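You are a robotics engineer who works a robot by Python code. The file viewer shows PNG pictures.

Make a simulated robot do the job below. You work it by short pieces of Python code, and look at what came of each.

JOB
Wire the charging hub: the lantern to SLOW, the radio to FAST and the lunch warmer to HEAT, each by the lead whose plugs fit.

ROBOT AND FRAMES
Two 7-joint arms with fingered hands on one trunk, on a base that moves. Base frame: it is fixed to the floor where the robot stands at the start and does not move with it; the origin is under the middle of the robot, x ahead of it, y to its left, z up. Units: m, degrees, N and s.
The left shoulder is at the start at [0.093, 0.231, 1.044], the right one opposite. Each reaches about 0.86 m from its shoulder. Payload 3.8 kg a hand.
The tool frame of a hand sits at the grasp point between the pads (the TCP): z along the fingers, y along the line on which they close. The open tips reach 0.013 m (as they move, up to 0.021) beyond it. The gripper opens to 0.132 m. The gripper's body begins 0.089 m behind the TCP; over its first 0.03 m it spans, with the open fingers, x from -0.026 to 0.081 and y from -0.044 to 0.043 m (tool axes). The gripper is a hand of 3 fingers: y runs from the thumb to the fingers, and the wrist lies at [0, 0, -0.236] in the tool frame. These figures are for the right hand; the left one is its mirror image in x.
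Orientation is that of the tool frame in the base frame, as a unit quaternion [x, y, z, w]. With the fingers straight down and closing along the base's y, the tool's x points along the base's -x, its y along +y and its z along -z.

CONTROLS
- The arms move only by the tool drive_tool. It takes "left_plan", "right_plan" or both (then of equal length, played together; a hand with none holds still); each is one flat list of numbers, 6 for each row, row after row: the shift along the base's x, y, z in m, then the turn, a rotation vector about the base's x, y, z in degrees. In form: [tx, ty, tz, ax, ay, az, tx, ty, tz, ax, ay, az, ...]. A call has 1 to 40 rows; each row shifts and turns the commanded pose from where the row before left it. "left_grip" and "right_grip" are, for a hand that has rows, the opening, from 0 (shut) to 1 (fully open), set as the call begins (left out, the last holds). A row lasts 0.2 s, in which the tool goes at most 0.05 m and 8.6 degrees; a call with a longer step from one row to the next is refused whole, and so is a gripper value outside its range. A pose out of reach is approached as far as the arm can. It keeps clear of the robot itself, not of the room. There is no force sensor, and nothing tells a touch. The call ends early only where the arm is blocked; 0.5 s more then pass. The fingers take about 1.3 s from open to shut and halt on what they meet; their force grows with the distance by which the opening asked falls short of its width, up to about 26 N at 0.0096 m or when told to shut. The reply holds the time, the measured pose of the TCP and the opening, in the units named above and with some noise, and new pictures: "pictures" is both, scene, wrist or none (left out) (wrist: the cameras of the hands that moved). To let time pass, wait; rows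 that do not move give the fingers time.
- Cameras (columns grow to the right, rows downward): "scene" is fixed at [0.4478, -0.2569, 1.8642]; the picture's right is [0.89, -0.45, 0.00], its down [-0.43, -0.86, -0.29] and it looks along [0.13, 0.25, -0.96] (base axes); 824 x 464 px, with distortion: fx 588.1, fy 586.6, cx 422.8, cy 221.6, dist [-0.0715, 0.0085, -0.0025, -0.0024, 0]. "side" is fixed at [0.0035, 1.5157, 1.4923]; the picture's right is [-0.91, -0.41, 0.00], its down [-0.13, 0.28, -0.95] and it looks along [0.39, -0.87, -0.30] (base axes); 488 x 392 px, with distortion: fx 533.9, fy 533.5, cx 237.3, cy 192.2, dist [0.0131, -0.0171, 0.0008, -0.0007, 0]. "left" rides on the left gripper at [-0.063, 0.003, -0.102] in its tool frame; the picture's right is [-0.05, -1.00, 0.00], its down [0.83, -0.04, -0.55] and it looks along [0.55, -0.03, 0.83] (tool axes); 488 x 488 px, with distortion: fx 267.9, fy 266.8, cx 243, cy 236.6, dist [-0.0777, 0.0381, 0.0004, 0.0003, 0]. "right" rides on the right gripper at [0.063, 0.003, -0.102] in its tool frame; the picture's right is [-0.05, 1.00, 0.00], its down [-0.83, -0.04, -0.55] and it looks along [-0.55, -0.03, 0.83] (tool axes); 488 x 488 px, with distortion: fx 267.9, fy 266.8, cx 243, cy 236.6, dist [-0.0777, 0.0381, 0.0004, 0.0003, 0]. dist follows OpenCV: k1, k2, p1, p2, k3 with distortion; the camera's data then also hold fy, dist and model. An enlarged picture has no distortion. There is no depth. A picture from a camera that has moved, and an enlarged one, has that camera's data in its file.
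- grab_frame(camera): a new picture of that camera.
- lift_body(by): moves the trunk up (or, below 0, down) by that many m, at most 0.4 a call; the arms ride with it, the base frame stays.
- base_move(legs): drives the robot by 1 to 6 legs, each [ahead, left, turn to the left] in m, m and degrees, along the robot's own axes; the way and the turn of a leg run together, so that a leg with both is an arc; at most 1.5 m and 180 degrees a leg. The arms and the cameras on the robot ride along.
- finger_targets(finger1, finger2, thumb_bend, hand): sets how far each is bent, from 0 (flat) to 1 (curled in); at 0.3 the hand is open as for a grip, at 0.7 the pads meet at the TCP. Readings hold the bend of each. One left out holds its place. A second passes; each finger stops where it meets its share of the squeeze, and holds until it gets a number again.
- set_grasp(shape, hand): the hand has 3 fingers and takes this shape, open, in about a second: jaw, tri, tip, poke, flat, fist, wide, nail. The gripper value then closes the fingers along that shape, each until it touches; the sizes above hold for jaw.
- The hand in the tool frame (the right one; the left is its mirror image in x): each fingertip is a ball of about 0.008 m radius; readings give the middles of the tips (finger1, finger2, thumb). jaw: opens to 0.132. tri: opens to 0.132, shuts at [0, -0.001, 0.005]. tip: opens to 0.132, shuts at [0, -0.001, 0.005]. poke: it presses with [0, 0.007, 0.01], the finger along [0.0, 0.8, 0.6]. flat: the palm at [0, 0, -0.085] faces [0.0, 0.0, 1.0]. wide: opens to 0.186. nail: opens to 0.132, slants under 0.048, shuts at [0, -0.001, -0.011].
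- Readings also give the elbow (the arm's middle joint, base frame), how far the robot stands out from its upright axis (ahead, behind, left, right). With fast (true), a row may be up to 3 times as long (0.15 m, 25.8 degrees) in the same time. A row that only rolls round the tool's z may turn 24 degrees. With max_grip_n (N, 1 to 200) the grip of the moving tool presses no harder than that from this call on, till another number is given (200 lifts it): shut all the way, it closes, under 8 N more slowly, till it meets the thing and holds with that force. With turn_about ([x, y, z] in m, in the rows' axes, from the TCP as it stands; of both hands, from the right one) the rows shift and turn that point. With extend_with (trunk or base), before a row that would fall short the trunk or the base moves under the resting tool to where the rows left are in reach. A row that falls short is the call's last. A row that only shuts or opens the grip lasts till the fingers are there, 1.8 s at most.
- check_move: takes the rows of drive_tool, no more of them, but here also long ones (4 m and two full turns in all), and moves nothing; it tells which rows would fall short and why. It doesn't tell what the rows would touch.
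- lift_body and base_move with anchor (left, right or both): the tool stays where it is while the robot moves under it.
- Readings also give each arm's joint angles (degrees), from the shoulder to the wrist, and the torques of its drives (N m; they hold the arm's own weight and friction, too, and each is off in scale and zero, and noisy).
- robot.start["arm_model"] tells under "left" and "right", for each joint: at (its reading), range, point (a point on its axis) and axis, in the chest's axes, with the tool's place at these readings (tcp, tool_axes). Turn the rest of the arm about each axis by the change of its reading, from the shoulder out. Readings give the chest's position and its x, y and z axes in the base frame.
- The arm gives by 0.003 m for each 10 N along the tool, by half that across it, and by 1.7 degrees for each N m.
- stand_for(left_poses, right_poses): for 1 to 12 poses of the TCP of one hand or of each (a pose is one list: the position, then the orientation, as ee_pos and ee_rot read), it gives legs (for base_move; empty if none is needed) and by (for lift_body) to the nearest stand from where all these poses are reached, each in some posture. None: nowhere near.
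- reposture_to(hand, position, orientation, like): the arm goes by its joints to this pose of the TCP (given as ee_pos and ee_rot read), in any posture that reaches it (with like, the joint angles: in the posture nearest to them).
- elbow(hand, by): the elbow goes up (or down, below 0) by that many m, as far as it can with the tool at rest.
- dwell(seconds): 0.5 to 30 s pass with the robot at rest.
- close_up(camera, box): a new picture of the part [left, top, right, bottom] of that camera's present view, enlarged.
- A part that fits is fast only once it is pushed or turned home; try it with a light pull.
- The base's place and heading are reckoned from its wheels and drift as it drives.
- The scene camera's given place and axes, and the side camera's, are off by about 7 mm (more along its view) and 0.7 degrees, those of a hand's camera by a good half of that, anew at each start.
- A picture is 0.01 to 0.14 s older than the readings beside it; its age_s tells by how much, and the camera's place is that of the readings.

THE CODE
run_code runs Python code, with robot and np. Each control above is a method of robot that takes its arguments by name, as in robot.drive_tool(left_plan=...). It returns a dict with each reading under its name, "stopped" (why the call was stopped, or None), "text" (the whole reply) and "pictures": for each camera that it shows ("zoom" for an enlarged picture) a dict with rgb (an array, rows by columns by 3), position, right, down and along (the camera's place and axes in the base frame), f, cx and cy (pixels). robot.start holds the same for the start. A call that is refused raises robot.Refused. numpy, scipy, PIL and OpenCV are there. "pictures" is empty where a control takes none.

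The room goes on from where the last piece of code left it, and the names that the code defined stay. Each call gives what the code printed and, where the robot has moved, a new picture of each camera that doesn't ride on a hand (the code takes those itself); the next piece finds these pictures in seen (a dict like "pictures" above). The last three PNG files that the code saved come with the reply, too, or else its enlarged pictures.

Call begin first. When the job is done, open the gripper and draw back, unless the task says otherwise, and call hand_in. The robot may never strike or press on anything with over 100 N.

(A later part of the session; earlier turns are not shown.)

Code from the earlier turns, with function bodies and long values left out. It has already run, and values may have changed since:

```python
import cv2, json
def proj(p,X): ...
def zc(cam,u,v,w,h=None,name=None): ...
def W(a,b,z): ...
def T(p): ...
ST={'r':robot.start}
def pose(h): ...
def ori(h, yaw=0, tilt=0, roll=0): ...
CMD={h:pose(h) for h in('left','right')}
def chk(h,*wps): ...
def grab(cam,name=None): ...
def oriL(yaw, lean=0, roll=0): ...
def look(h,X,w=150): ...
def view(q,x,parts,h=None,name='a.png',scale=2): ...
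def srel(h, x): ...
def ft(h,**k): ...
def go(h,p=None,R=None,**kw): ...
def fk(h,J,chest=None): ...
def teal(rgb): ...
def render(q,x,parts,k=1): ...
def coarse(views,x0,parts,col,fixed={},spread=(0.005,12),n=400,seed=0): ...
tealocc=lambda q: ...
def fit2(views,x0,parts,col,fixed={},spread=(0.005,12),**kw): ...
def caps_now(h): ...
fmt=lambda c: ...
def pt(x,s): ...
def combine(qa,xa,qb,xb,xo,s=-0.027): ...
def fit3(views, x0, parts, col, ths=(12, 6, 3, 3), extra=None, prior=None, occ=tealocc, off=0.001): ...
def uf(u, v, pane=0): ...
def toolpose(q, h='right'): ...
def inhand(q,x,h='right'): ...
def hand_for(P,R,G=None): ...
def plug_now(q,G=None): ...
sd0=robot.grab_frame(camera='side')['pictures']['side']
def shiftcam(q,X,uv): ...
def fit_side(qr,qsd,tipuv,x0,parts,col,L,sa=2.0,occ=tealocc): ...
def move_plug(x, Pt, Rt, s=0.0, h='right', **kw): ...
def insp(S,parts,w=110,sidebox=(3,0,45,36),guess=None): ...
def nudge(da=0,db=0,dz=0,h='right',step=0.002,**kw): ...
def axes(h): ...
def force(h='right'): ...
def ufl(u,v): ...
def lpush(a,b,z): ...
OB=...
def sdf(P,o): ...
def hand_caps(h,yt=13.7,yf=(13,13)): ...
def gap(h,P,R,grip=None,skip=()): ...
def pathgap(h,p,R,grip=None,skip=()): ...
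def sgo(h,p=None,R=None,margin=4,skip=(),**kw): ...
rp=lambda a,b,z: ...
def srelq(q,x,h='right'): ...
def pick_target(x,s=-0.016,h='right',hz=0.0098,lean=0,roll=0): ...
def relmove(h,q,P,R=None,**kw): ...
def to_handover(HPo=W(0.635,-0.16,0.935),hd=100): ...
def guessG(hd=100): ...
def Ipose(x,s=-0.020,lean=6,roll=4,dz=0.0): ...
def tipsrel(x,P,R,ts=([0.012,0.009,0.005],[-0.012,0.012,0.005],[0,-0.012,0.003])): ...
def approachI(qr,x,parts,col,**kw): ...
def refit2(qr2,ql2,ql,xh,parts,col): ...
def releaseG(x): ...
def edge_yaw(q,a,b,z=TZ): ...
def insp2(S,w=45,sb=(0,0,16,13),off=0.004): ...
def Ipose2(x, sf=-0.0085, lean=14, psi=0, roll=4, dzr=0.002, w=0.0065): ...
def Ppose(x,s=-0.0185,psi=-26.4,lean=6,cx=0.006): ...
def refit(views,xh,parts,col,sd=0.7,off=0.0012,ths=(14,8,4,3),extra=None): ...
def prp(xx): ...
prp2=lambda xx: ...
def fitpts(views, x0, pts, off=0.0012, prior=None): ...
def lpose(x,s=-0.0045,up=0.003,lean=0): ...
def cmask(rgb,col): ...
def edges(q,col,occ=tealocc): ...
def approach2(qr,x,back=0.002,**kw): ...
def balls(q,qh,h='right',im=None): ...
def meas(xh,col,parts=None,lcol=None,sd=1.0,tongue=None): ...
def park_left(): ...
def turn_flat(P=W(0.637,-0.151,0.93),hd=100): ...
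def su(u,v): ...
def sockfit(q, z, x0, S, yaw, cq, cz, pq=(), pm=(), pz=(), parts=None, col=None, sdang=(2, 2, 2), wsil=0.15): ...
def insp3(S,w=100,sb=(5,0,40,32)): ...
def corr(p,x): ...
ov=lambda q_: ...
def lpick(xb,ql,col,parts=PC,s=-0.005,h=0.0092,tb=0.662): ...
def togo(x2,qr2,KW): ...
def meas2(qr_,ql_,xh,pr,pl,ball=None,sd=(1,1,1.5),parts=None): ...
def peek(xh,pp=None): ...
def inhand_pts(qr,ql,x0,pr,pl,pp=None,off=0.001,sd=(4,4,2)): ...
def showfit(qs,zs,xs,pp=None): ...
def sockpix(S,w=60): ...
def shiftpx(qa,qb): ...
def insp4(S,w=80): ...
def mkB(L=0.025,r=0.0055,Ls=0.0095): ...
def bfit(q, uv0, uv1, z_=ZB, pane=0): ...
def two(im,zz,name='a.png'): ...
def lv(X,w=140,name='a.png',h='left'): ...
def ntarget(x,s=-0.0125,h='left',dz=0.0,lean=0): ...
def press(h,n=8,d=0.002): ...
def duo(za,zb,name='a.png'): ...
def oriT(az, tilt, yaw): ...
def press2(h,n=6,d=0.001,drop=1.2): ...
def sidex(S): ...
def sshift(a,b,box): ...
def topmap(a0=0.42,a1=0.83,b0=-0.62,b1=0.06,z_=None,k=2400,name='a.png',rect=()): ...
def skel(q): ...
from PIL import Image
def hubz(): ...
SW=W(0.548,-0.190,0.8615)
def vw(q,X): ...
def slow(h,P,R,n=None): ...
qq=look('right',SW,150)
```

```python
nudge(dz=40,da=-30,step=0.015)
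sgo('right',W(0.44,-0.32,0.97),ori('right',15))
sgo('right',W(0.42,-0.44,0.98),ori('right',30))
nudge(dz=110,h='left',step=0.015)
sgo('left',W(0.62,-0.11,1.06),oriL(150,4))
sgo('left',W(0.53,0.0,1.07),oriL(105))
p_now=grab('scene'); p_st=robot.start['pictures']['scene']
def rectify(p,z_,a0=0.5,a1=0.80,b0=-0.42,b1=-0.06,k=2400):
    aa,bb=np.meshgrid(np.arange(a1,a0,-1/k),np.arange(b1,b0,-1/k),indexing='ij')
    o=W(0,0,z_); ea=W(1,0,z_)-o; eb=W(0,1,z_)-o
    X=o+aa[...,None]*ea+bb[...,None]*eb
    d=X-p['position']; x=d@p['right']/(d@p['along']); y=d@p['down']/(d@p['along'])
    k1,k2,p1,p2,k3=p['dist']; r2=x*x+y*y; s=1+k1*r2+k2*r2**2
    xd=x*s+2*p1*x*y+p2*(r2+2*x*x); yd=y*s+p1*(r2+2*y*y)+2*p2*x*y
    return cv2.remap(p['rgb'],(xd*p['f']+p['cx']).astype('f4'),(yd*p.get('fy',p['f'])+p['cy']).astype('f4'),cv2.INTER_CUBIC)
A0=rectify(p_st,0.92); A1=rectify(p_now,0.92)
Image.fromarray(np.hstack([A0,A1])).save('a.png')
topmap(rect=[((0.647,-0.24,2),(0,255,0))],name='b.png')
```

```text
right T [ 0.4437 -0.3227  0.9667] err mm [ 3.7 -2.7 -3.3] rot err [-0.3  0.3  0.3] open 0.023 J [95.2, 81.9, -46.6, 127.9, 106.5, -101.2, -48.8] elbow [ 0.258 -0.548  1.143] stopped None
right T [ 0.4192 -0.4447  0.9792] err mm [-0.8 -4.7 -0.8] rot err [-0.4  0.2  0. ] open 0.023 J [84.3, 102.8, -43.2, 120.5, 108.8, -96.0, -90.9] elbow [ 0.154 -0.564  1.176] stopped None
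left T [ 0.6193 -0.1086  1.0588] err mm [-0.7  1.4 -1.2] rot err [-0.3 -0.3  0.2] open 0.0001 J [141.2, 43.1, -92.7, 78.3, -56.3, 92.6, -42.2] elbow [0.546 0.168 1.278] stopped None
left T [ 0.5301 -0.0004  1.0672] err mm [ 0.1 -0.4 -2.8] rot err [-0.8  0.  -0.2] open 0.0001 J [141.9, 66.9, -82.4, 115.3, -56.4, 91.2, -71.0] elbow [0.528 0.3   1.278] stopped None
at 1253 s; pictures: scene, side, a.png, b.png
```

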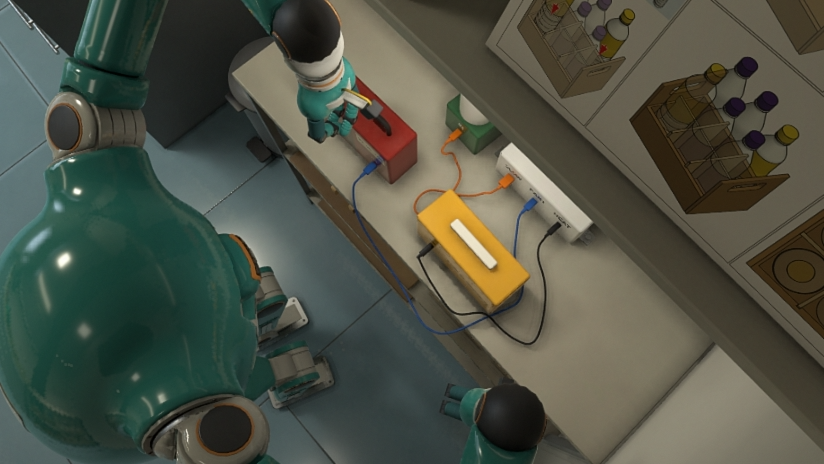

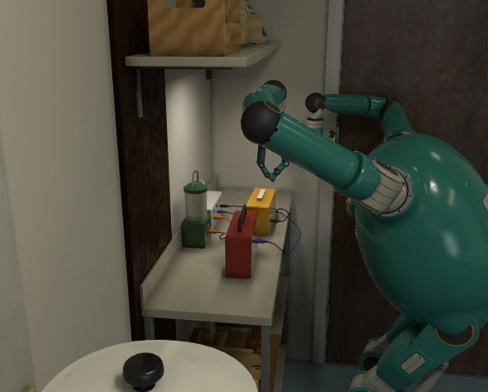

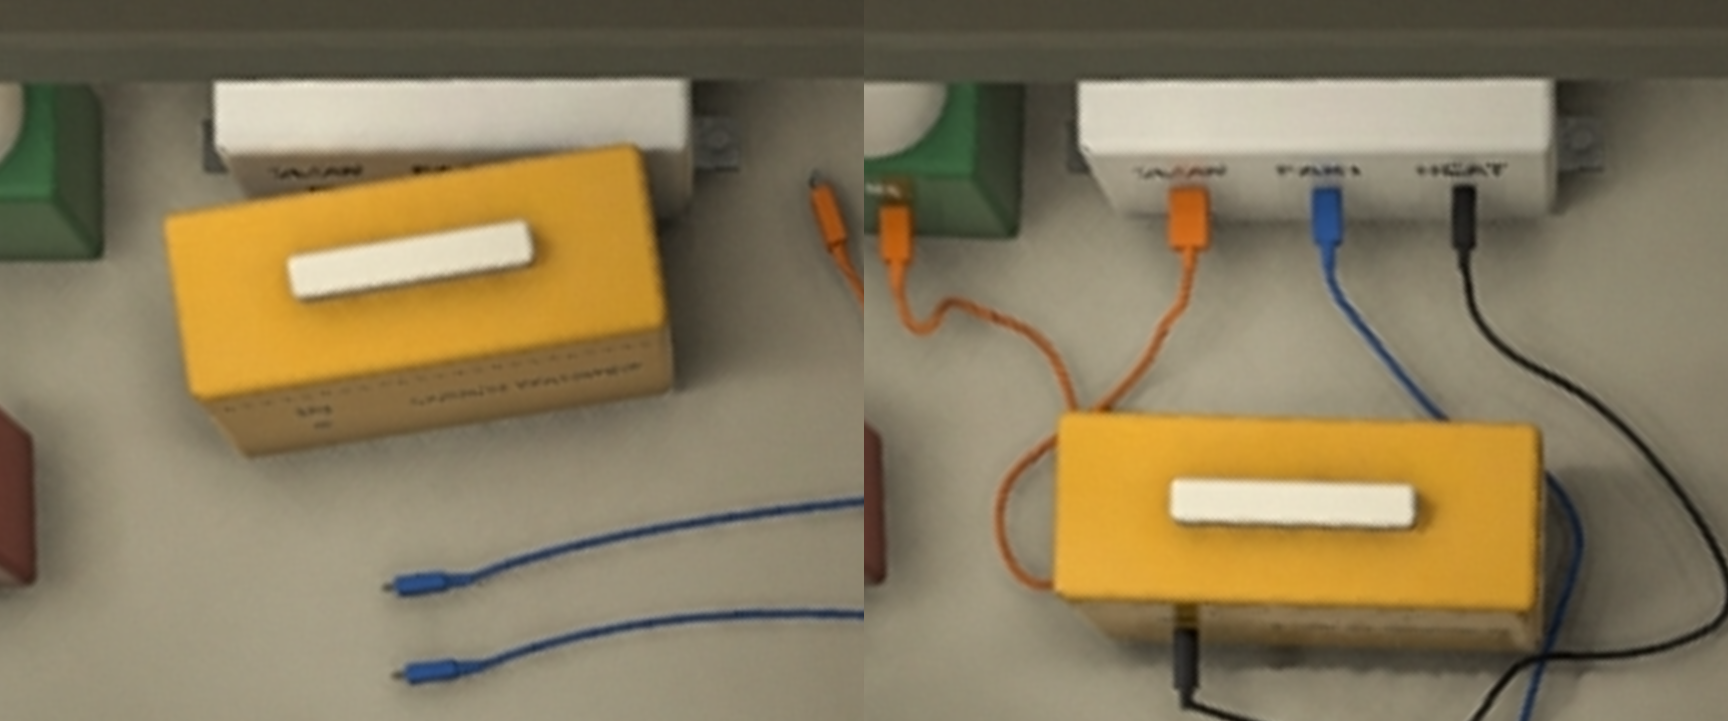

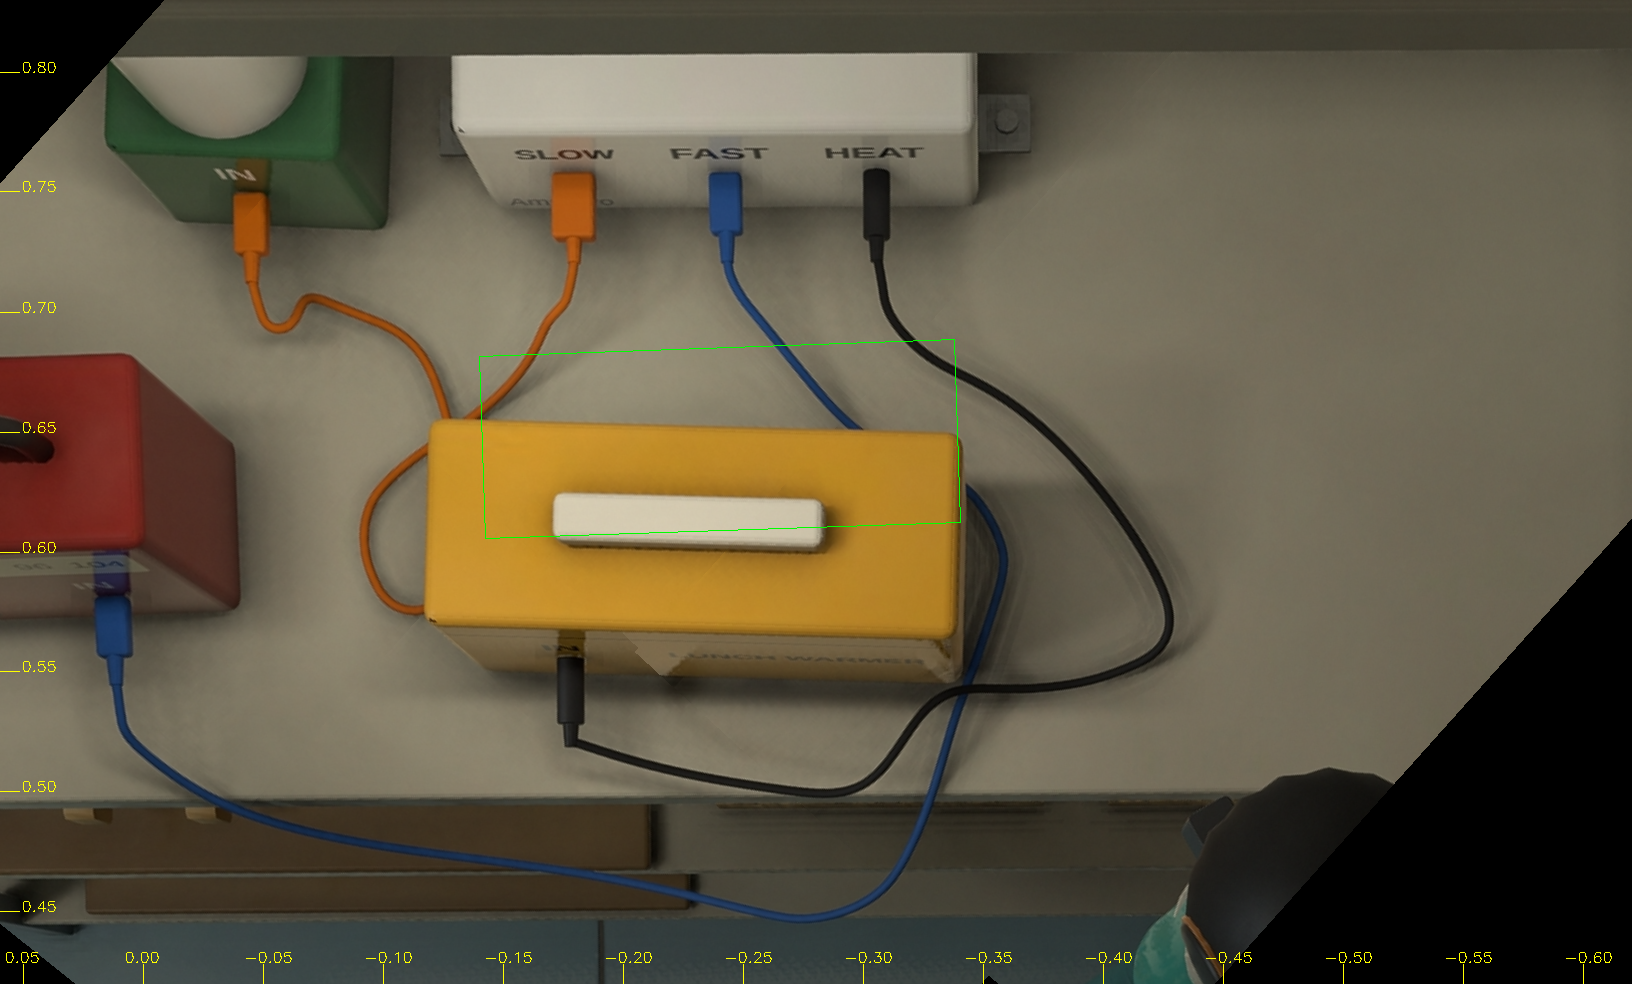

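```python
OB['warm']=((0.5875,-0.241),-1.5,(0.039,0.1),(0.8212,0.935))
go('left',grip=0.72,max_grip_n=200)
Rw=oriL(88.5)
r=chk('left',(W(0.588,-0.242,0.98),Rw),(W(0.588,-0.242,0.893),Rw),(W(0.655,-0.239,0.895),oriL(94)))
print(gap('left',W(0.652,-0.239,0.893),oriL(94),0.72,skip=('warm',))[:5])
sgo('left',W(0.58,-0.20,1.02),Rw)
sgo('left',W(0.588,-0.242,0.965),Rw)
p=grab('left','b.png')
print(np.round(T(pose('left')[0]),4))
```

```text
left T [ 0.5284 -0.0003  1.0679] err mm [-1.6 -0.3 -2.1] rot err [-0.8  0.2 -0. ] open 0.0925 J [141.9, 66.8, -82.5, 115.0, -56.3, 91.3, -71.0] elbow [0.528 0.302 1.279] stopped None
every row is in reach
left fingertips at the last pose, as now bent (base frame): [[0.749, -0.054, 0.887], [0.741, -0.032, 0.888], [0.64, -0.079, 0.89]]
[(13.8, 'plugF', 'f10'), (16.0, 'hub', 'f11'), (23.8, 'plugA', 'f20'), (52.5, 'plugH', 'f10'), (57.9, 'table', 'th0')]
left T [ 0.5808 -0.1996  1.0172] err mm [ 0.8  0.4 -2.8] rot err [-0.2  0.7 -0. ] open 0.0925 J [136.4, 29.5, -84.8, 73.5, -65.0, 90.6, -93.9] elbow [0.545 0.098 1.24 ] stopped None
left T [ 0.5883 -0.2427  0.961 ] err mm [ 0.3 -0.7 -4. ] rot err [-0.5  0.4 -0. ] open 0.0925 J [133.2, 20.8, -88.2, 64.3, -67.3, 86.1, -96.5] elbow [0.54  0.054 1.207] stopped None
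[ 0.5883 -0.2427  0.961 ]
at 1258 s; pictures: scene, side, b.png
```

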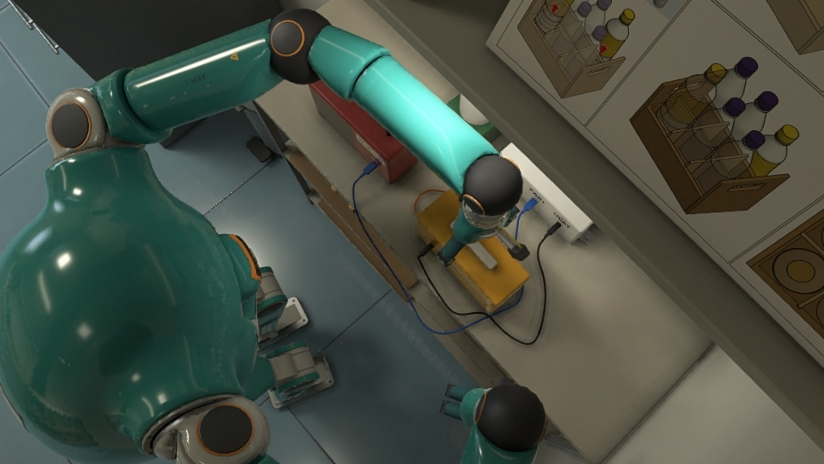

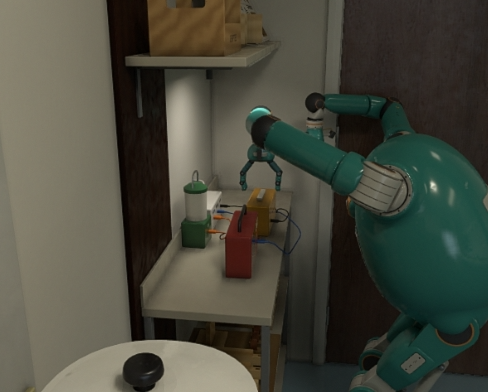

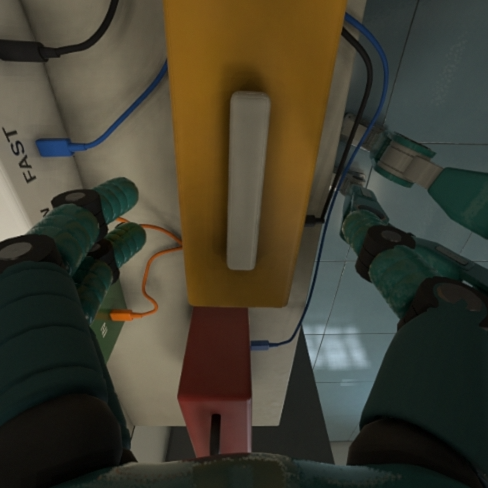

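```python
go('left',W(0.587,-0.242,0.925),Rw)
go('left',W(0.587,-0.242,0.894),Rw)
go('left',grip=0,max_grip_n=200)
print(force('left'),ST['r']['left_joint torques'])
pg=grab('left')
for i in range(3):
    nudge(dz=0.9,h='left'); print(np.round(T(CMD['left'][0]),4),np.round(T(pose('left')[0]),4),ST['r']['left_joint torques'],force('left'))
p=grab('left'); Image.fromarray(np.hstack([pg['rgb'],p['rgb']])).save('b.png')
z=zc('side',255,220,60,55,name='c.png')
```

```text
left T [ 0.5862 -0.2411  0.9231] err mm [-0.8  0.9 -1.9] rot err [-0.4  0.3  0.1] open 0.0925 J [130.2, 20.3, -89.6, 66.7, -69.7, 82.5, -94.8] elbow [0.541 0.053 1.188] stopped None
left T [ 0.5852 -0.2422  0.8925] err mm [-1.8 -0.2 -1.5] rot err [-0.4  0.3 -0. ] open 0.0925 J [127.6, 19.5, -90.9, 67.3, -71.6, 79.8, -94.1] elbow [0.546 0.053 1.17 ] stopped None
left T [ 0.5865 -0.2422  0.8925] err mm [-0.5 -0.2 -1.5] rot err [-0.5  0.3  0.1] open 0.0713 J [127.6, 19.6, -90.9, 67.6, -71.7, 79.8, -94.0] elbow [0.547 0.055 1.17 ] stopped None
[-1.2 -0.4] [17.95, 8.93, 7.92, -0.84, 0.28, -0.08, 0.19]
[ 0.587  -0.242   0.8949] [ 0.5866 -0.2422  0.8927] [19.85, 10.9, 9.95, -1.8, 0.31, 0.2, 0.06] [-1.4  0.8]
[ 0.587  -0.242   0.8958] [ 0.5865 -0.2422  0.8927] [19.81, 10.49, 9.7, -1.23, 0.39, 0.38, 0.18] [-1.7  1.5]
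[ 0.587  -0.242   0.8967] [ 0.5856 -0.2409  0.8933] [21.65, 12.11, 11.44, -1.57, 0.18, 0.14, 0.22] [-0.8  0.6]
at 1263 s; pictures: scene, side, b.png, c.png
```

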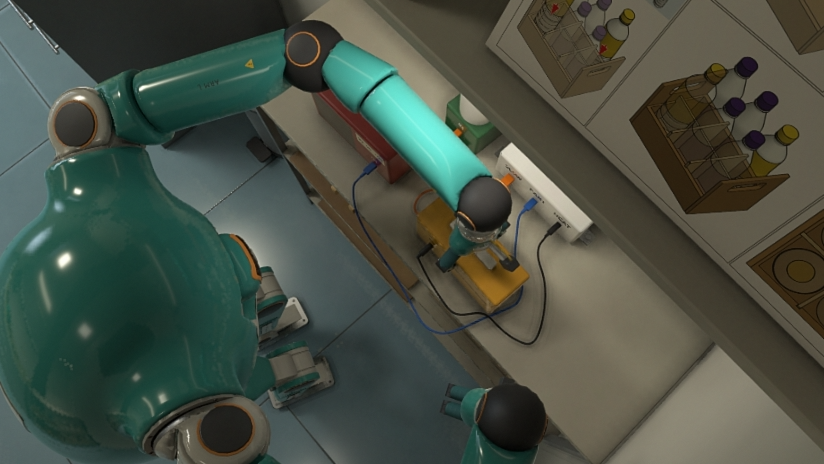

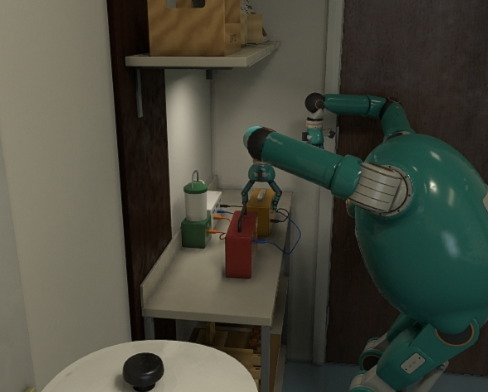

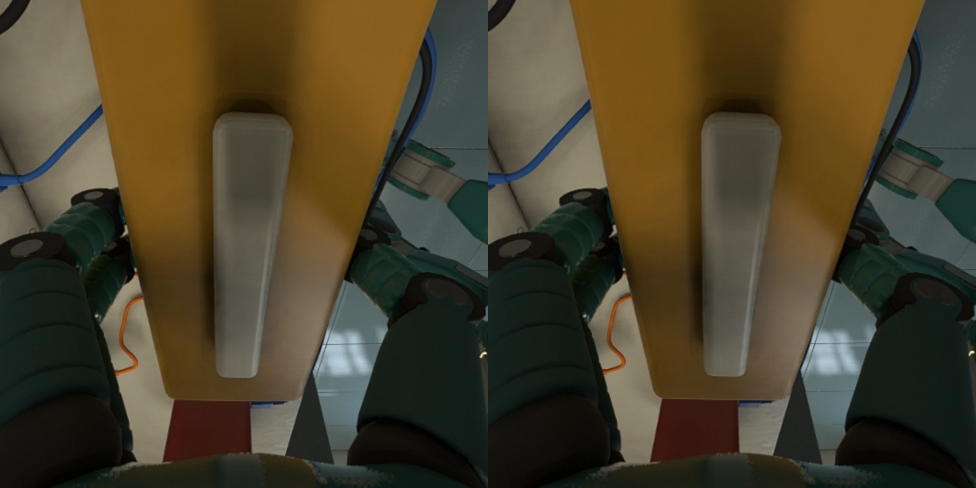

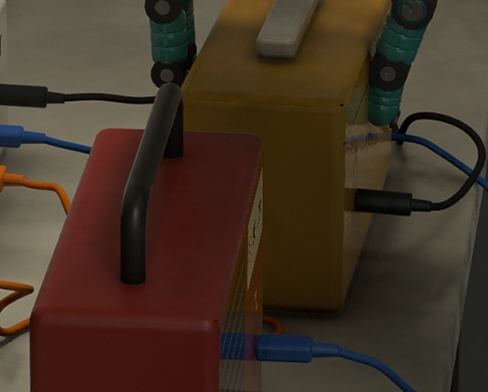

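```python
nudge(dz=-0.9,h='left')
go('right',grip=0.6)
print(gap('right',W(0.69,-0.45,0.93),ori('right',72),0.6)[:5])
sgo('right',W(0.56,-0.47,0.97),ori('right',55))
sgo('right',W(0.69,-0.45,0.93),ori('right',72))
def gapview(name='a.png'):
    qq=look('right',W(0.69,-0.27,0.845),190); im=qq['rgb'][::-1,::-1]
    pl=grab('left')
    im2=pl['rgb']
    Image.fromarray(np.hstack([cv2.resize(np.ascontiguousarray(im),None,fx=1.8,fy=1.8,interpolation=cv2.INTER_CUBIC),cv2.resize(im2,None,fx=1.8,fy=1.8,interpolation=cv2.INTER_CUBIC)])).save(name)
gapview('b.png')
slow('left',CMD['left'][0]+(W(0.030,0.001,0)-W(0,0,0)),oriL(91),n=7)
print(force('left'),ST['r']['left_joint torques'])
gapview('c.png')
```

```text
right T [ 0.4219 -0.4454  0.9794] err mm [ 1.9 -5.4 -0.6] rot err [-0.4  0.2  0. ] open 0.078 J [84.4, 102.8, -43.2, 120.4, 108.9, -96.1, -90.9] elbow [ 0.15  -0.565  1.18 ] stopped None
[(64.6, 'wall', 'thj'), (71.1, 'warm', 'f21'), (79.4, 'splash', 'th0'), (94.9, 'table', 'th0'), (108.5, 'hub', 'th0')]
right T [ 0.5605 -0.4744  0.9682] err mm [ 0.5 -4.4 -1.8] rot err [-0.2  0.1  0.3] open 0.0779 J [92.8, 76.6, -47.8, 88.6, 92.2, -105.8, -125.8] elbow [ 0.282 -0.542  1.127] stopped None
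right T [ 0.6946 -0.454   0.9297] err mm [ 4.6 -4.  -0.3] rot err [-0.6 -0.1  0.2] open 0.0779 J [104.1, 50.6, -55.3, 48.7, 78.8, -101.8, -157.5] elbow [ 0.402 -0.445  1.113] stopped None
left T [ 0.6129 -0.2419  0.8934] err mm [-4.1 -0.9 -2.4] rot err [-0.5  0.5 -0.2] open 0.0708 J [126.0, 18.3, -90.9, 60.4, -71.3, 81.0, -97.7] elbow [0.547 0.049 1.166] stopped None
[7.1 0.7] [19.58, 13.06, 6.03, -2.52, -1.66, -0.08, 0.28]
at 1270 s; pictures: scene, side, b.png, c.png
```

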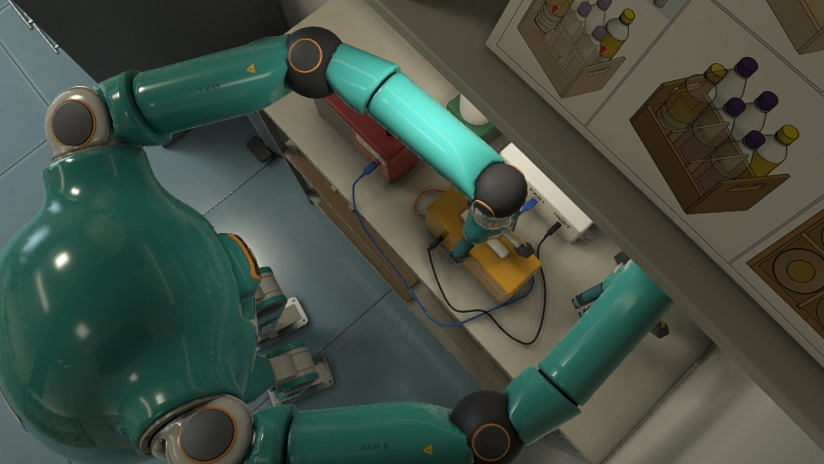

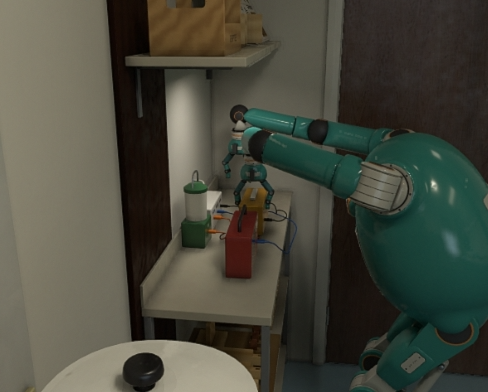

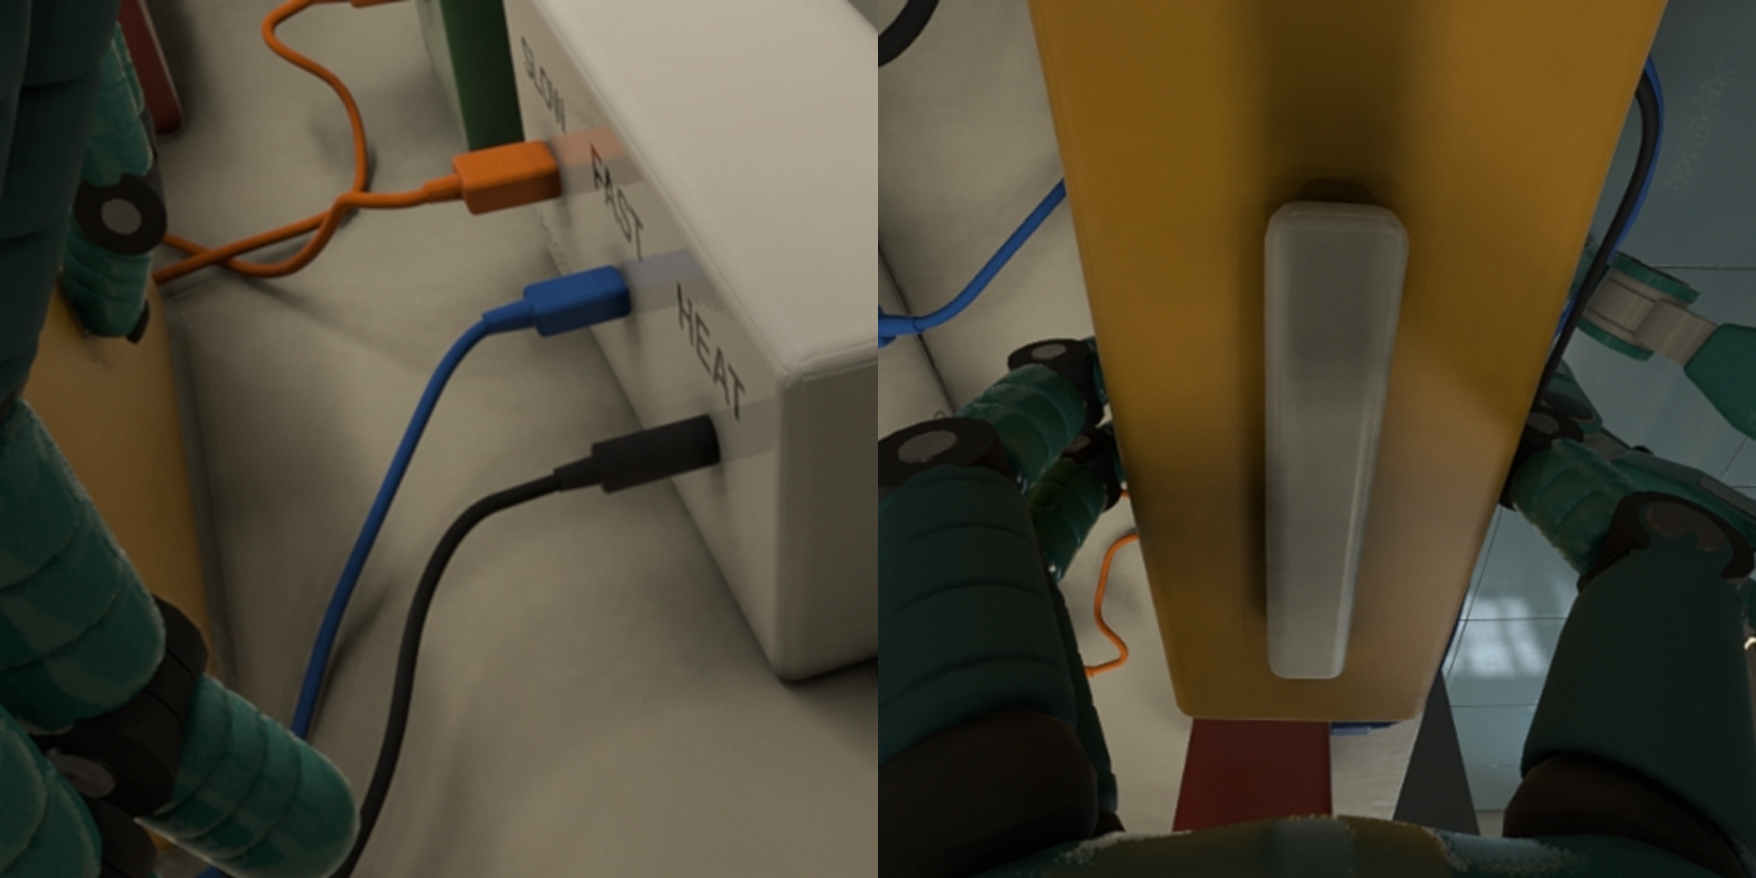

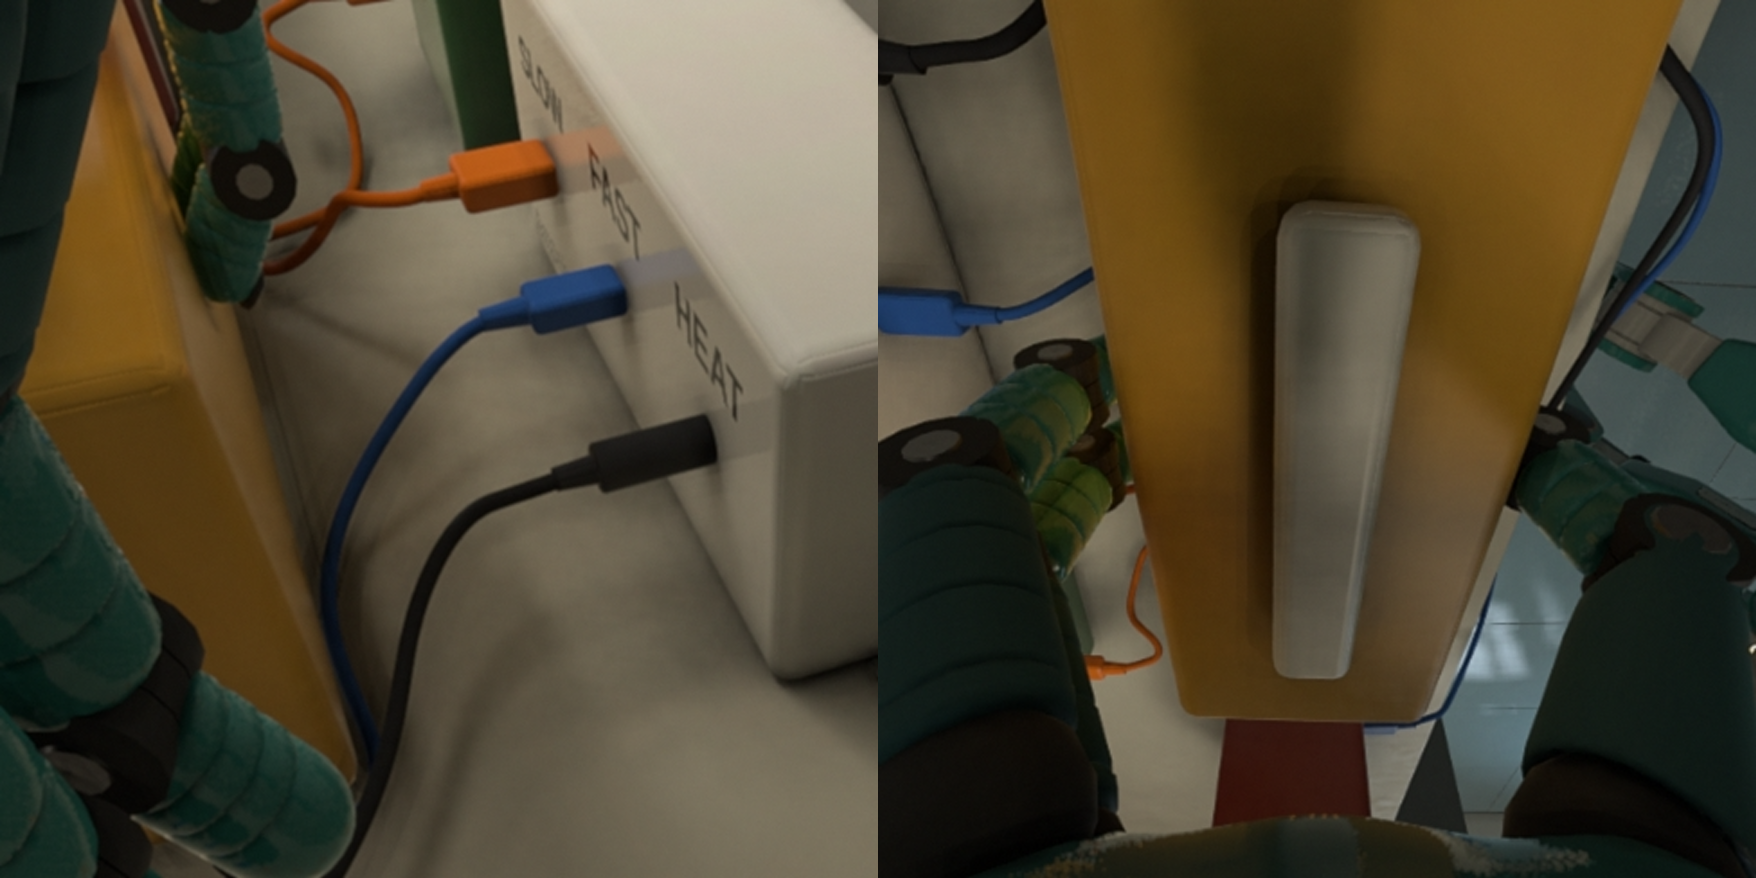

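```python
nudge(dz=1.5,h='left'); print(np.round(T(CMD['left'][0]),4),np.round(T(pose('left')[0]),4),force('left'),ST['r']['left_joint torques'])
slow('left',CMD['left'][0]+(W(0.016,0.001,0)-W(0,0,0)),oriL(92.5),n=6)
print(force('left'),ST['r']['left_joint torques'])
gapview('c.png')
z=zc('side',240,215,70,60,name='b.png')
```

```text
[ 0.617  -0.241   0.8973] [ 0.614  -0.2409  0.8935] [4.  1.4] [20.87, 14.1, 7.77, -2.41, -0.98, 0.18, 0.19]
left T [ 0.6292 -0.2394  0.8952] err mm [-3.8  0.6 -2.1] rot err [-0.7  0.8 -0.3] open 0.0709 J [125.5, 17.8, -90.7, 56.4, -71.1, 82.0, -99.7] elbow [0.544 0.046 1.163] stopped None
[4.4 0.7] [20.7, 12.68, 7.32, -2.72, -1.04, -0.05, 0.14]
at 1272 s; pictures: scene, side, c.png, b.png
```

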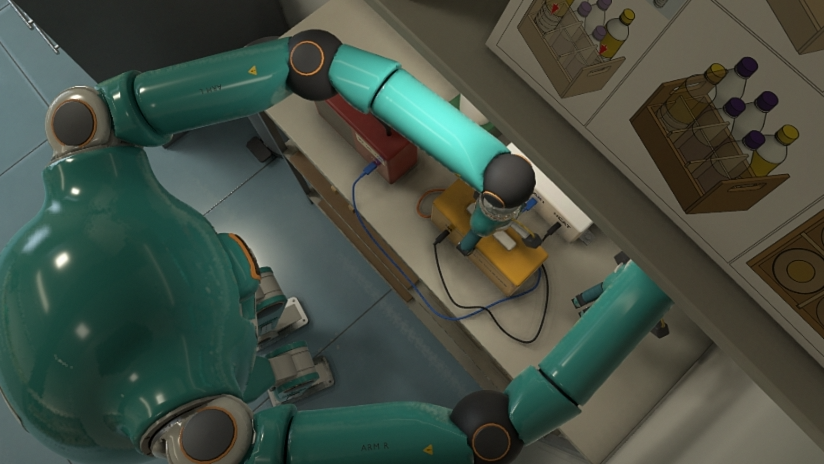

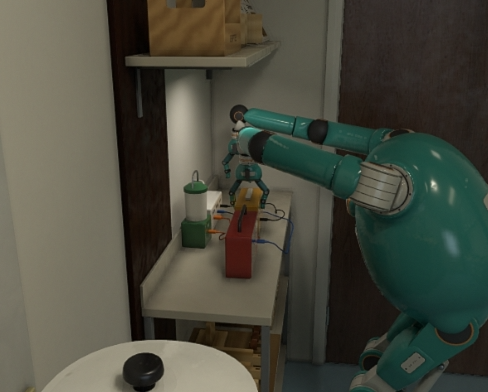

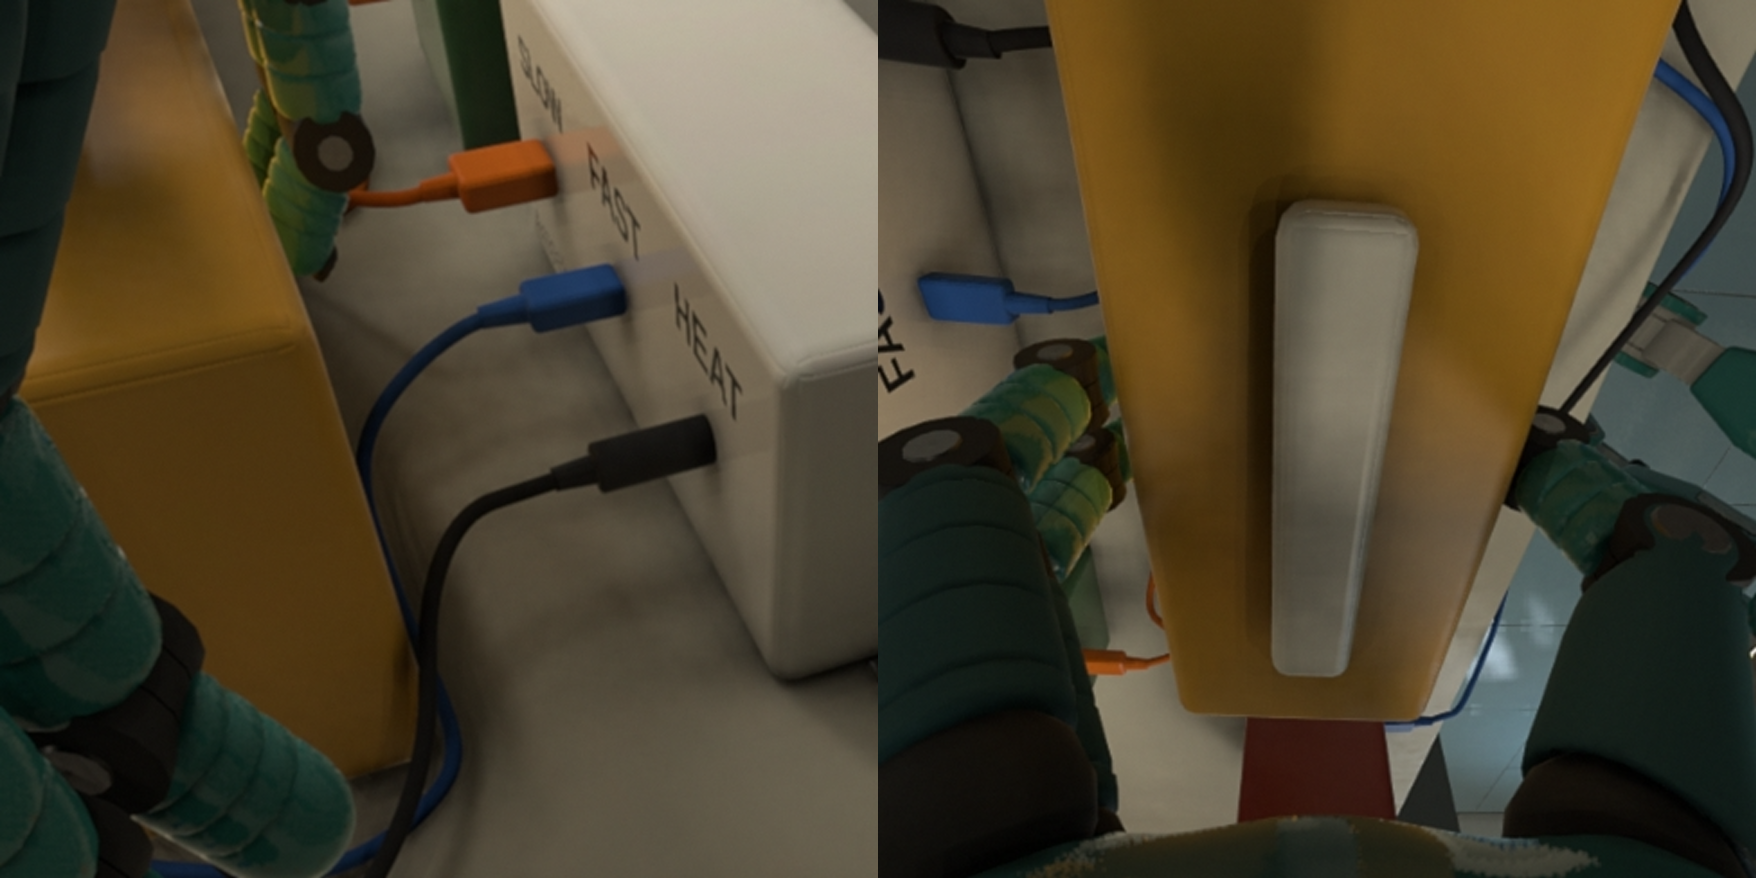

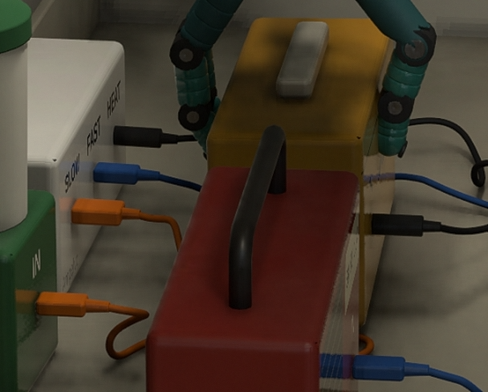

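```python
slow('left',CMD['left'][0]+(W(0.013,0.0005,0)-W(0,0,0)),oriL(93.5),n=6)
print(force('left'),ST['r']['left_joint torques'])
gapview('c.png')
z=zc('side',240,215,70,60,name='b.png')
```

```text
left T [ 0.6419 -0.2397  0.8948] err mm [-4.1 -0.2 -2.5] rot err [-0.6  0.7 -0.5] open 0.0709 J [125.2, 16.9, -90.8, 52.7, -71.1, 82.7, -101.6] elbow [0.544 0.045 1.158] stopped None
[6.2 1.3] [21.16, 13.84, 6.99, -2.72, -1.49, -0.08, 0.21]
at 1273 s; pictures: scene, side, c.png, b.png
```

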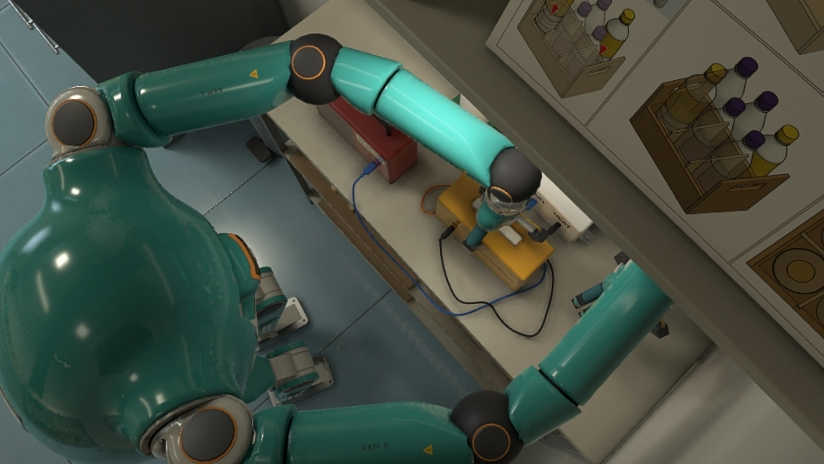

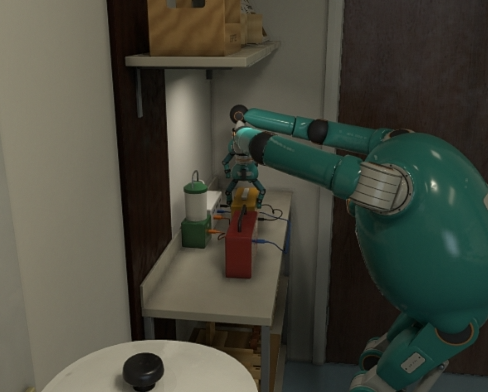

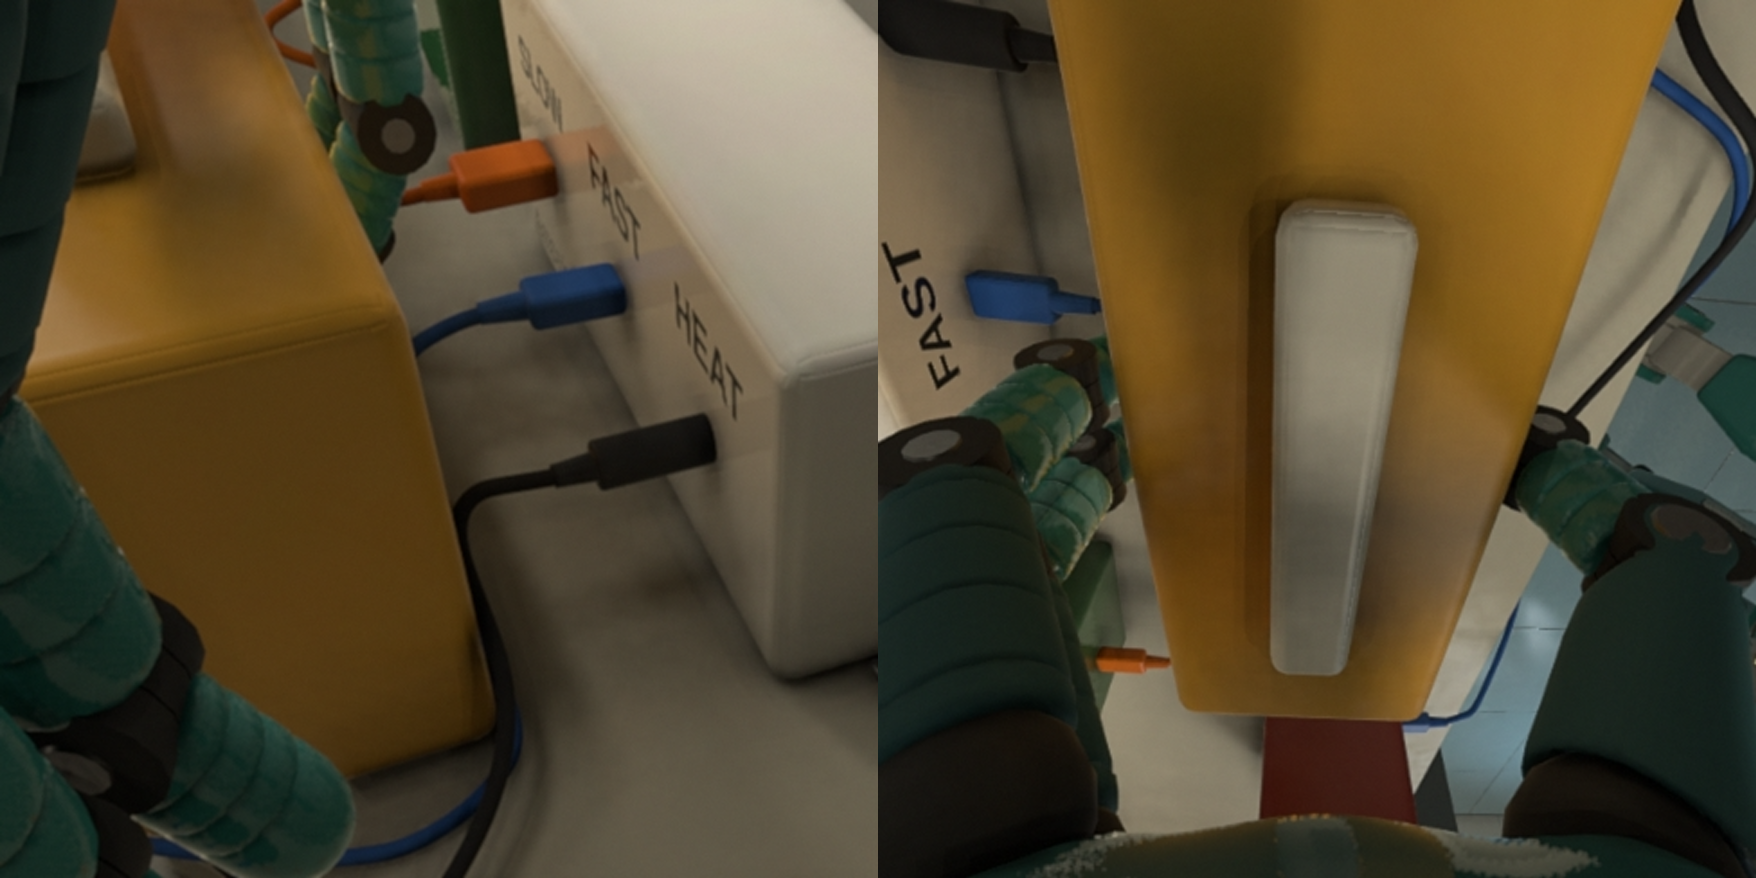

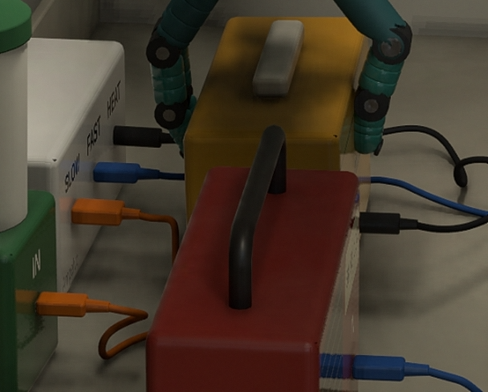

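```python
topmap(rect=[((0.641,-0.238,3),(0,255,0))],name='a.png')
slow('left',CMD['left'][0]+(W(0.008,0.0,0)-W(0,0,0)),oriL(93.5),n=5)
print(force('left'),ST['r']['left_joint torques'])
gapview('c.png')
z=zc('side',240,215,70,60,name='b.png')
```

```text
left T [ 0.6485 -0.2398  0.8956] err mm [-5.5 -0.3 -1.7] rot err [-0.6  0.7 -0.5] open 0.0708 J [125.0, 16.1, -90.6, 50.0, -71.1, 83.4, -103.6] elbow [0.543 0.038 1.154] stopped None
[8.  1.3] [21.13, 14.89, 6.41, -3.57, -1.89, -0.23, 0.3]
at 1275 s; pictures: scene, side, a.png, c.png, b.png
```

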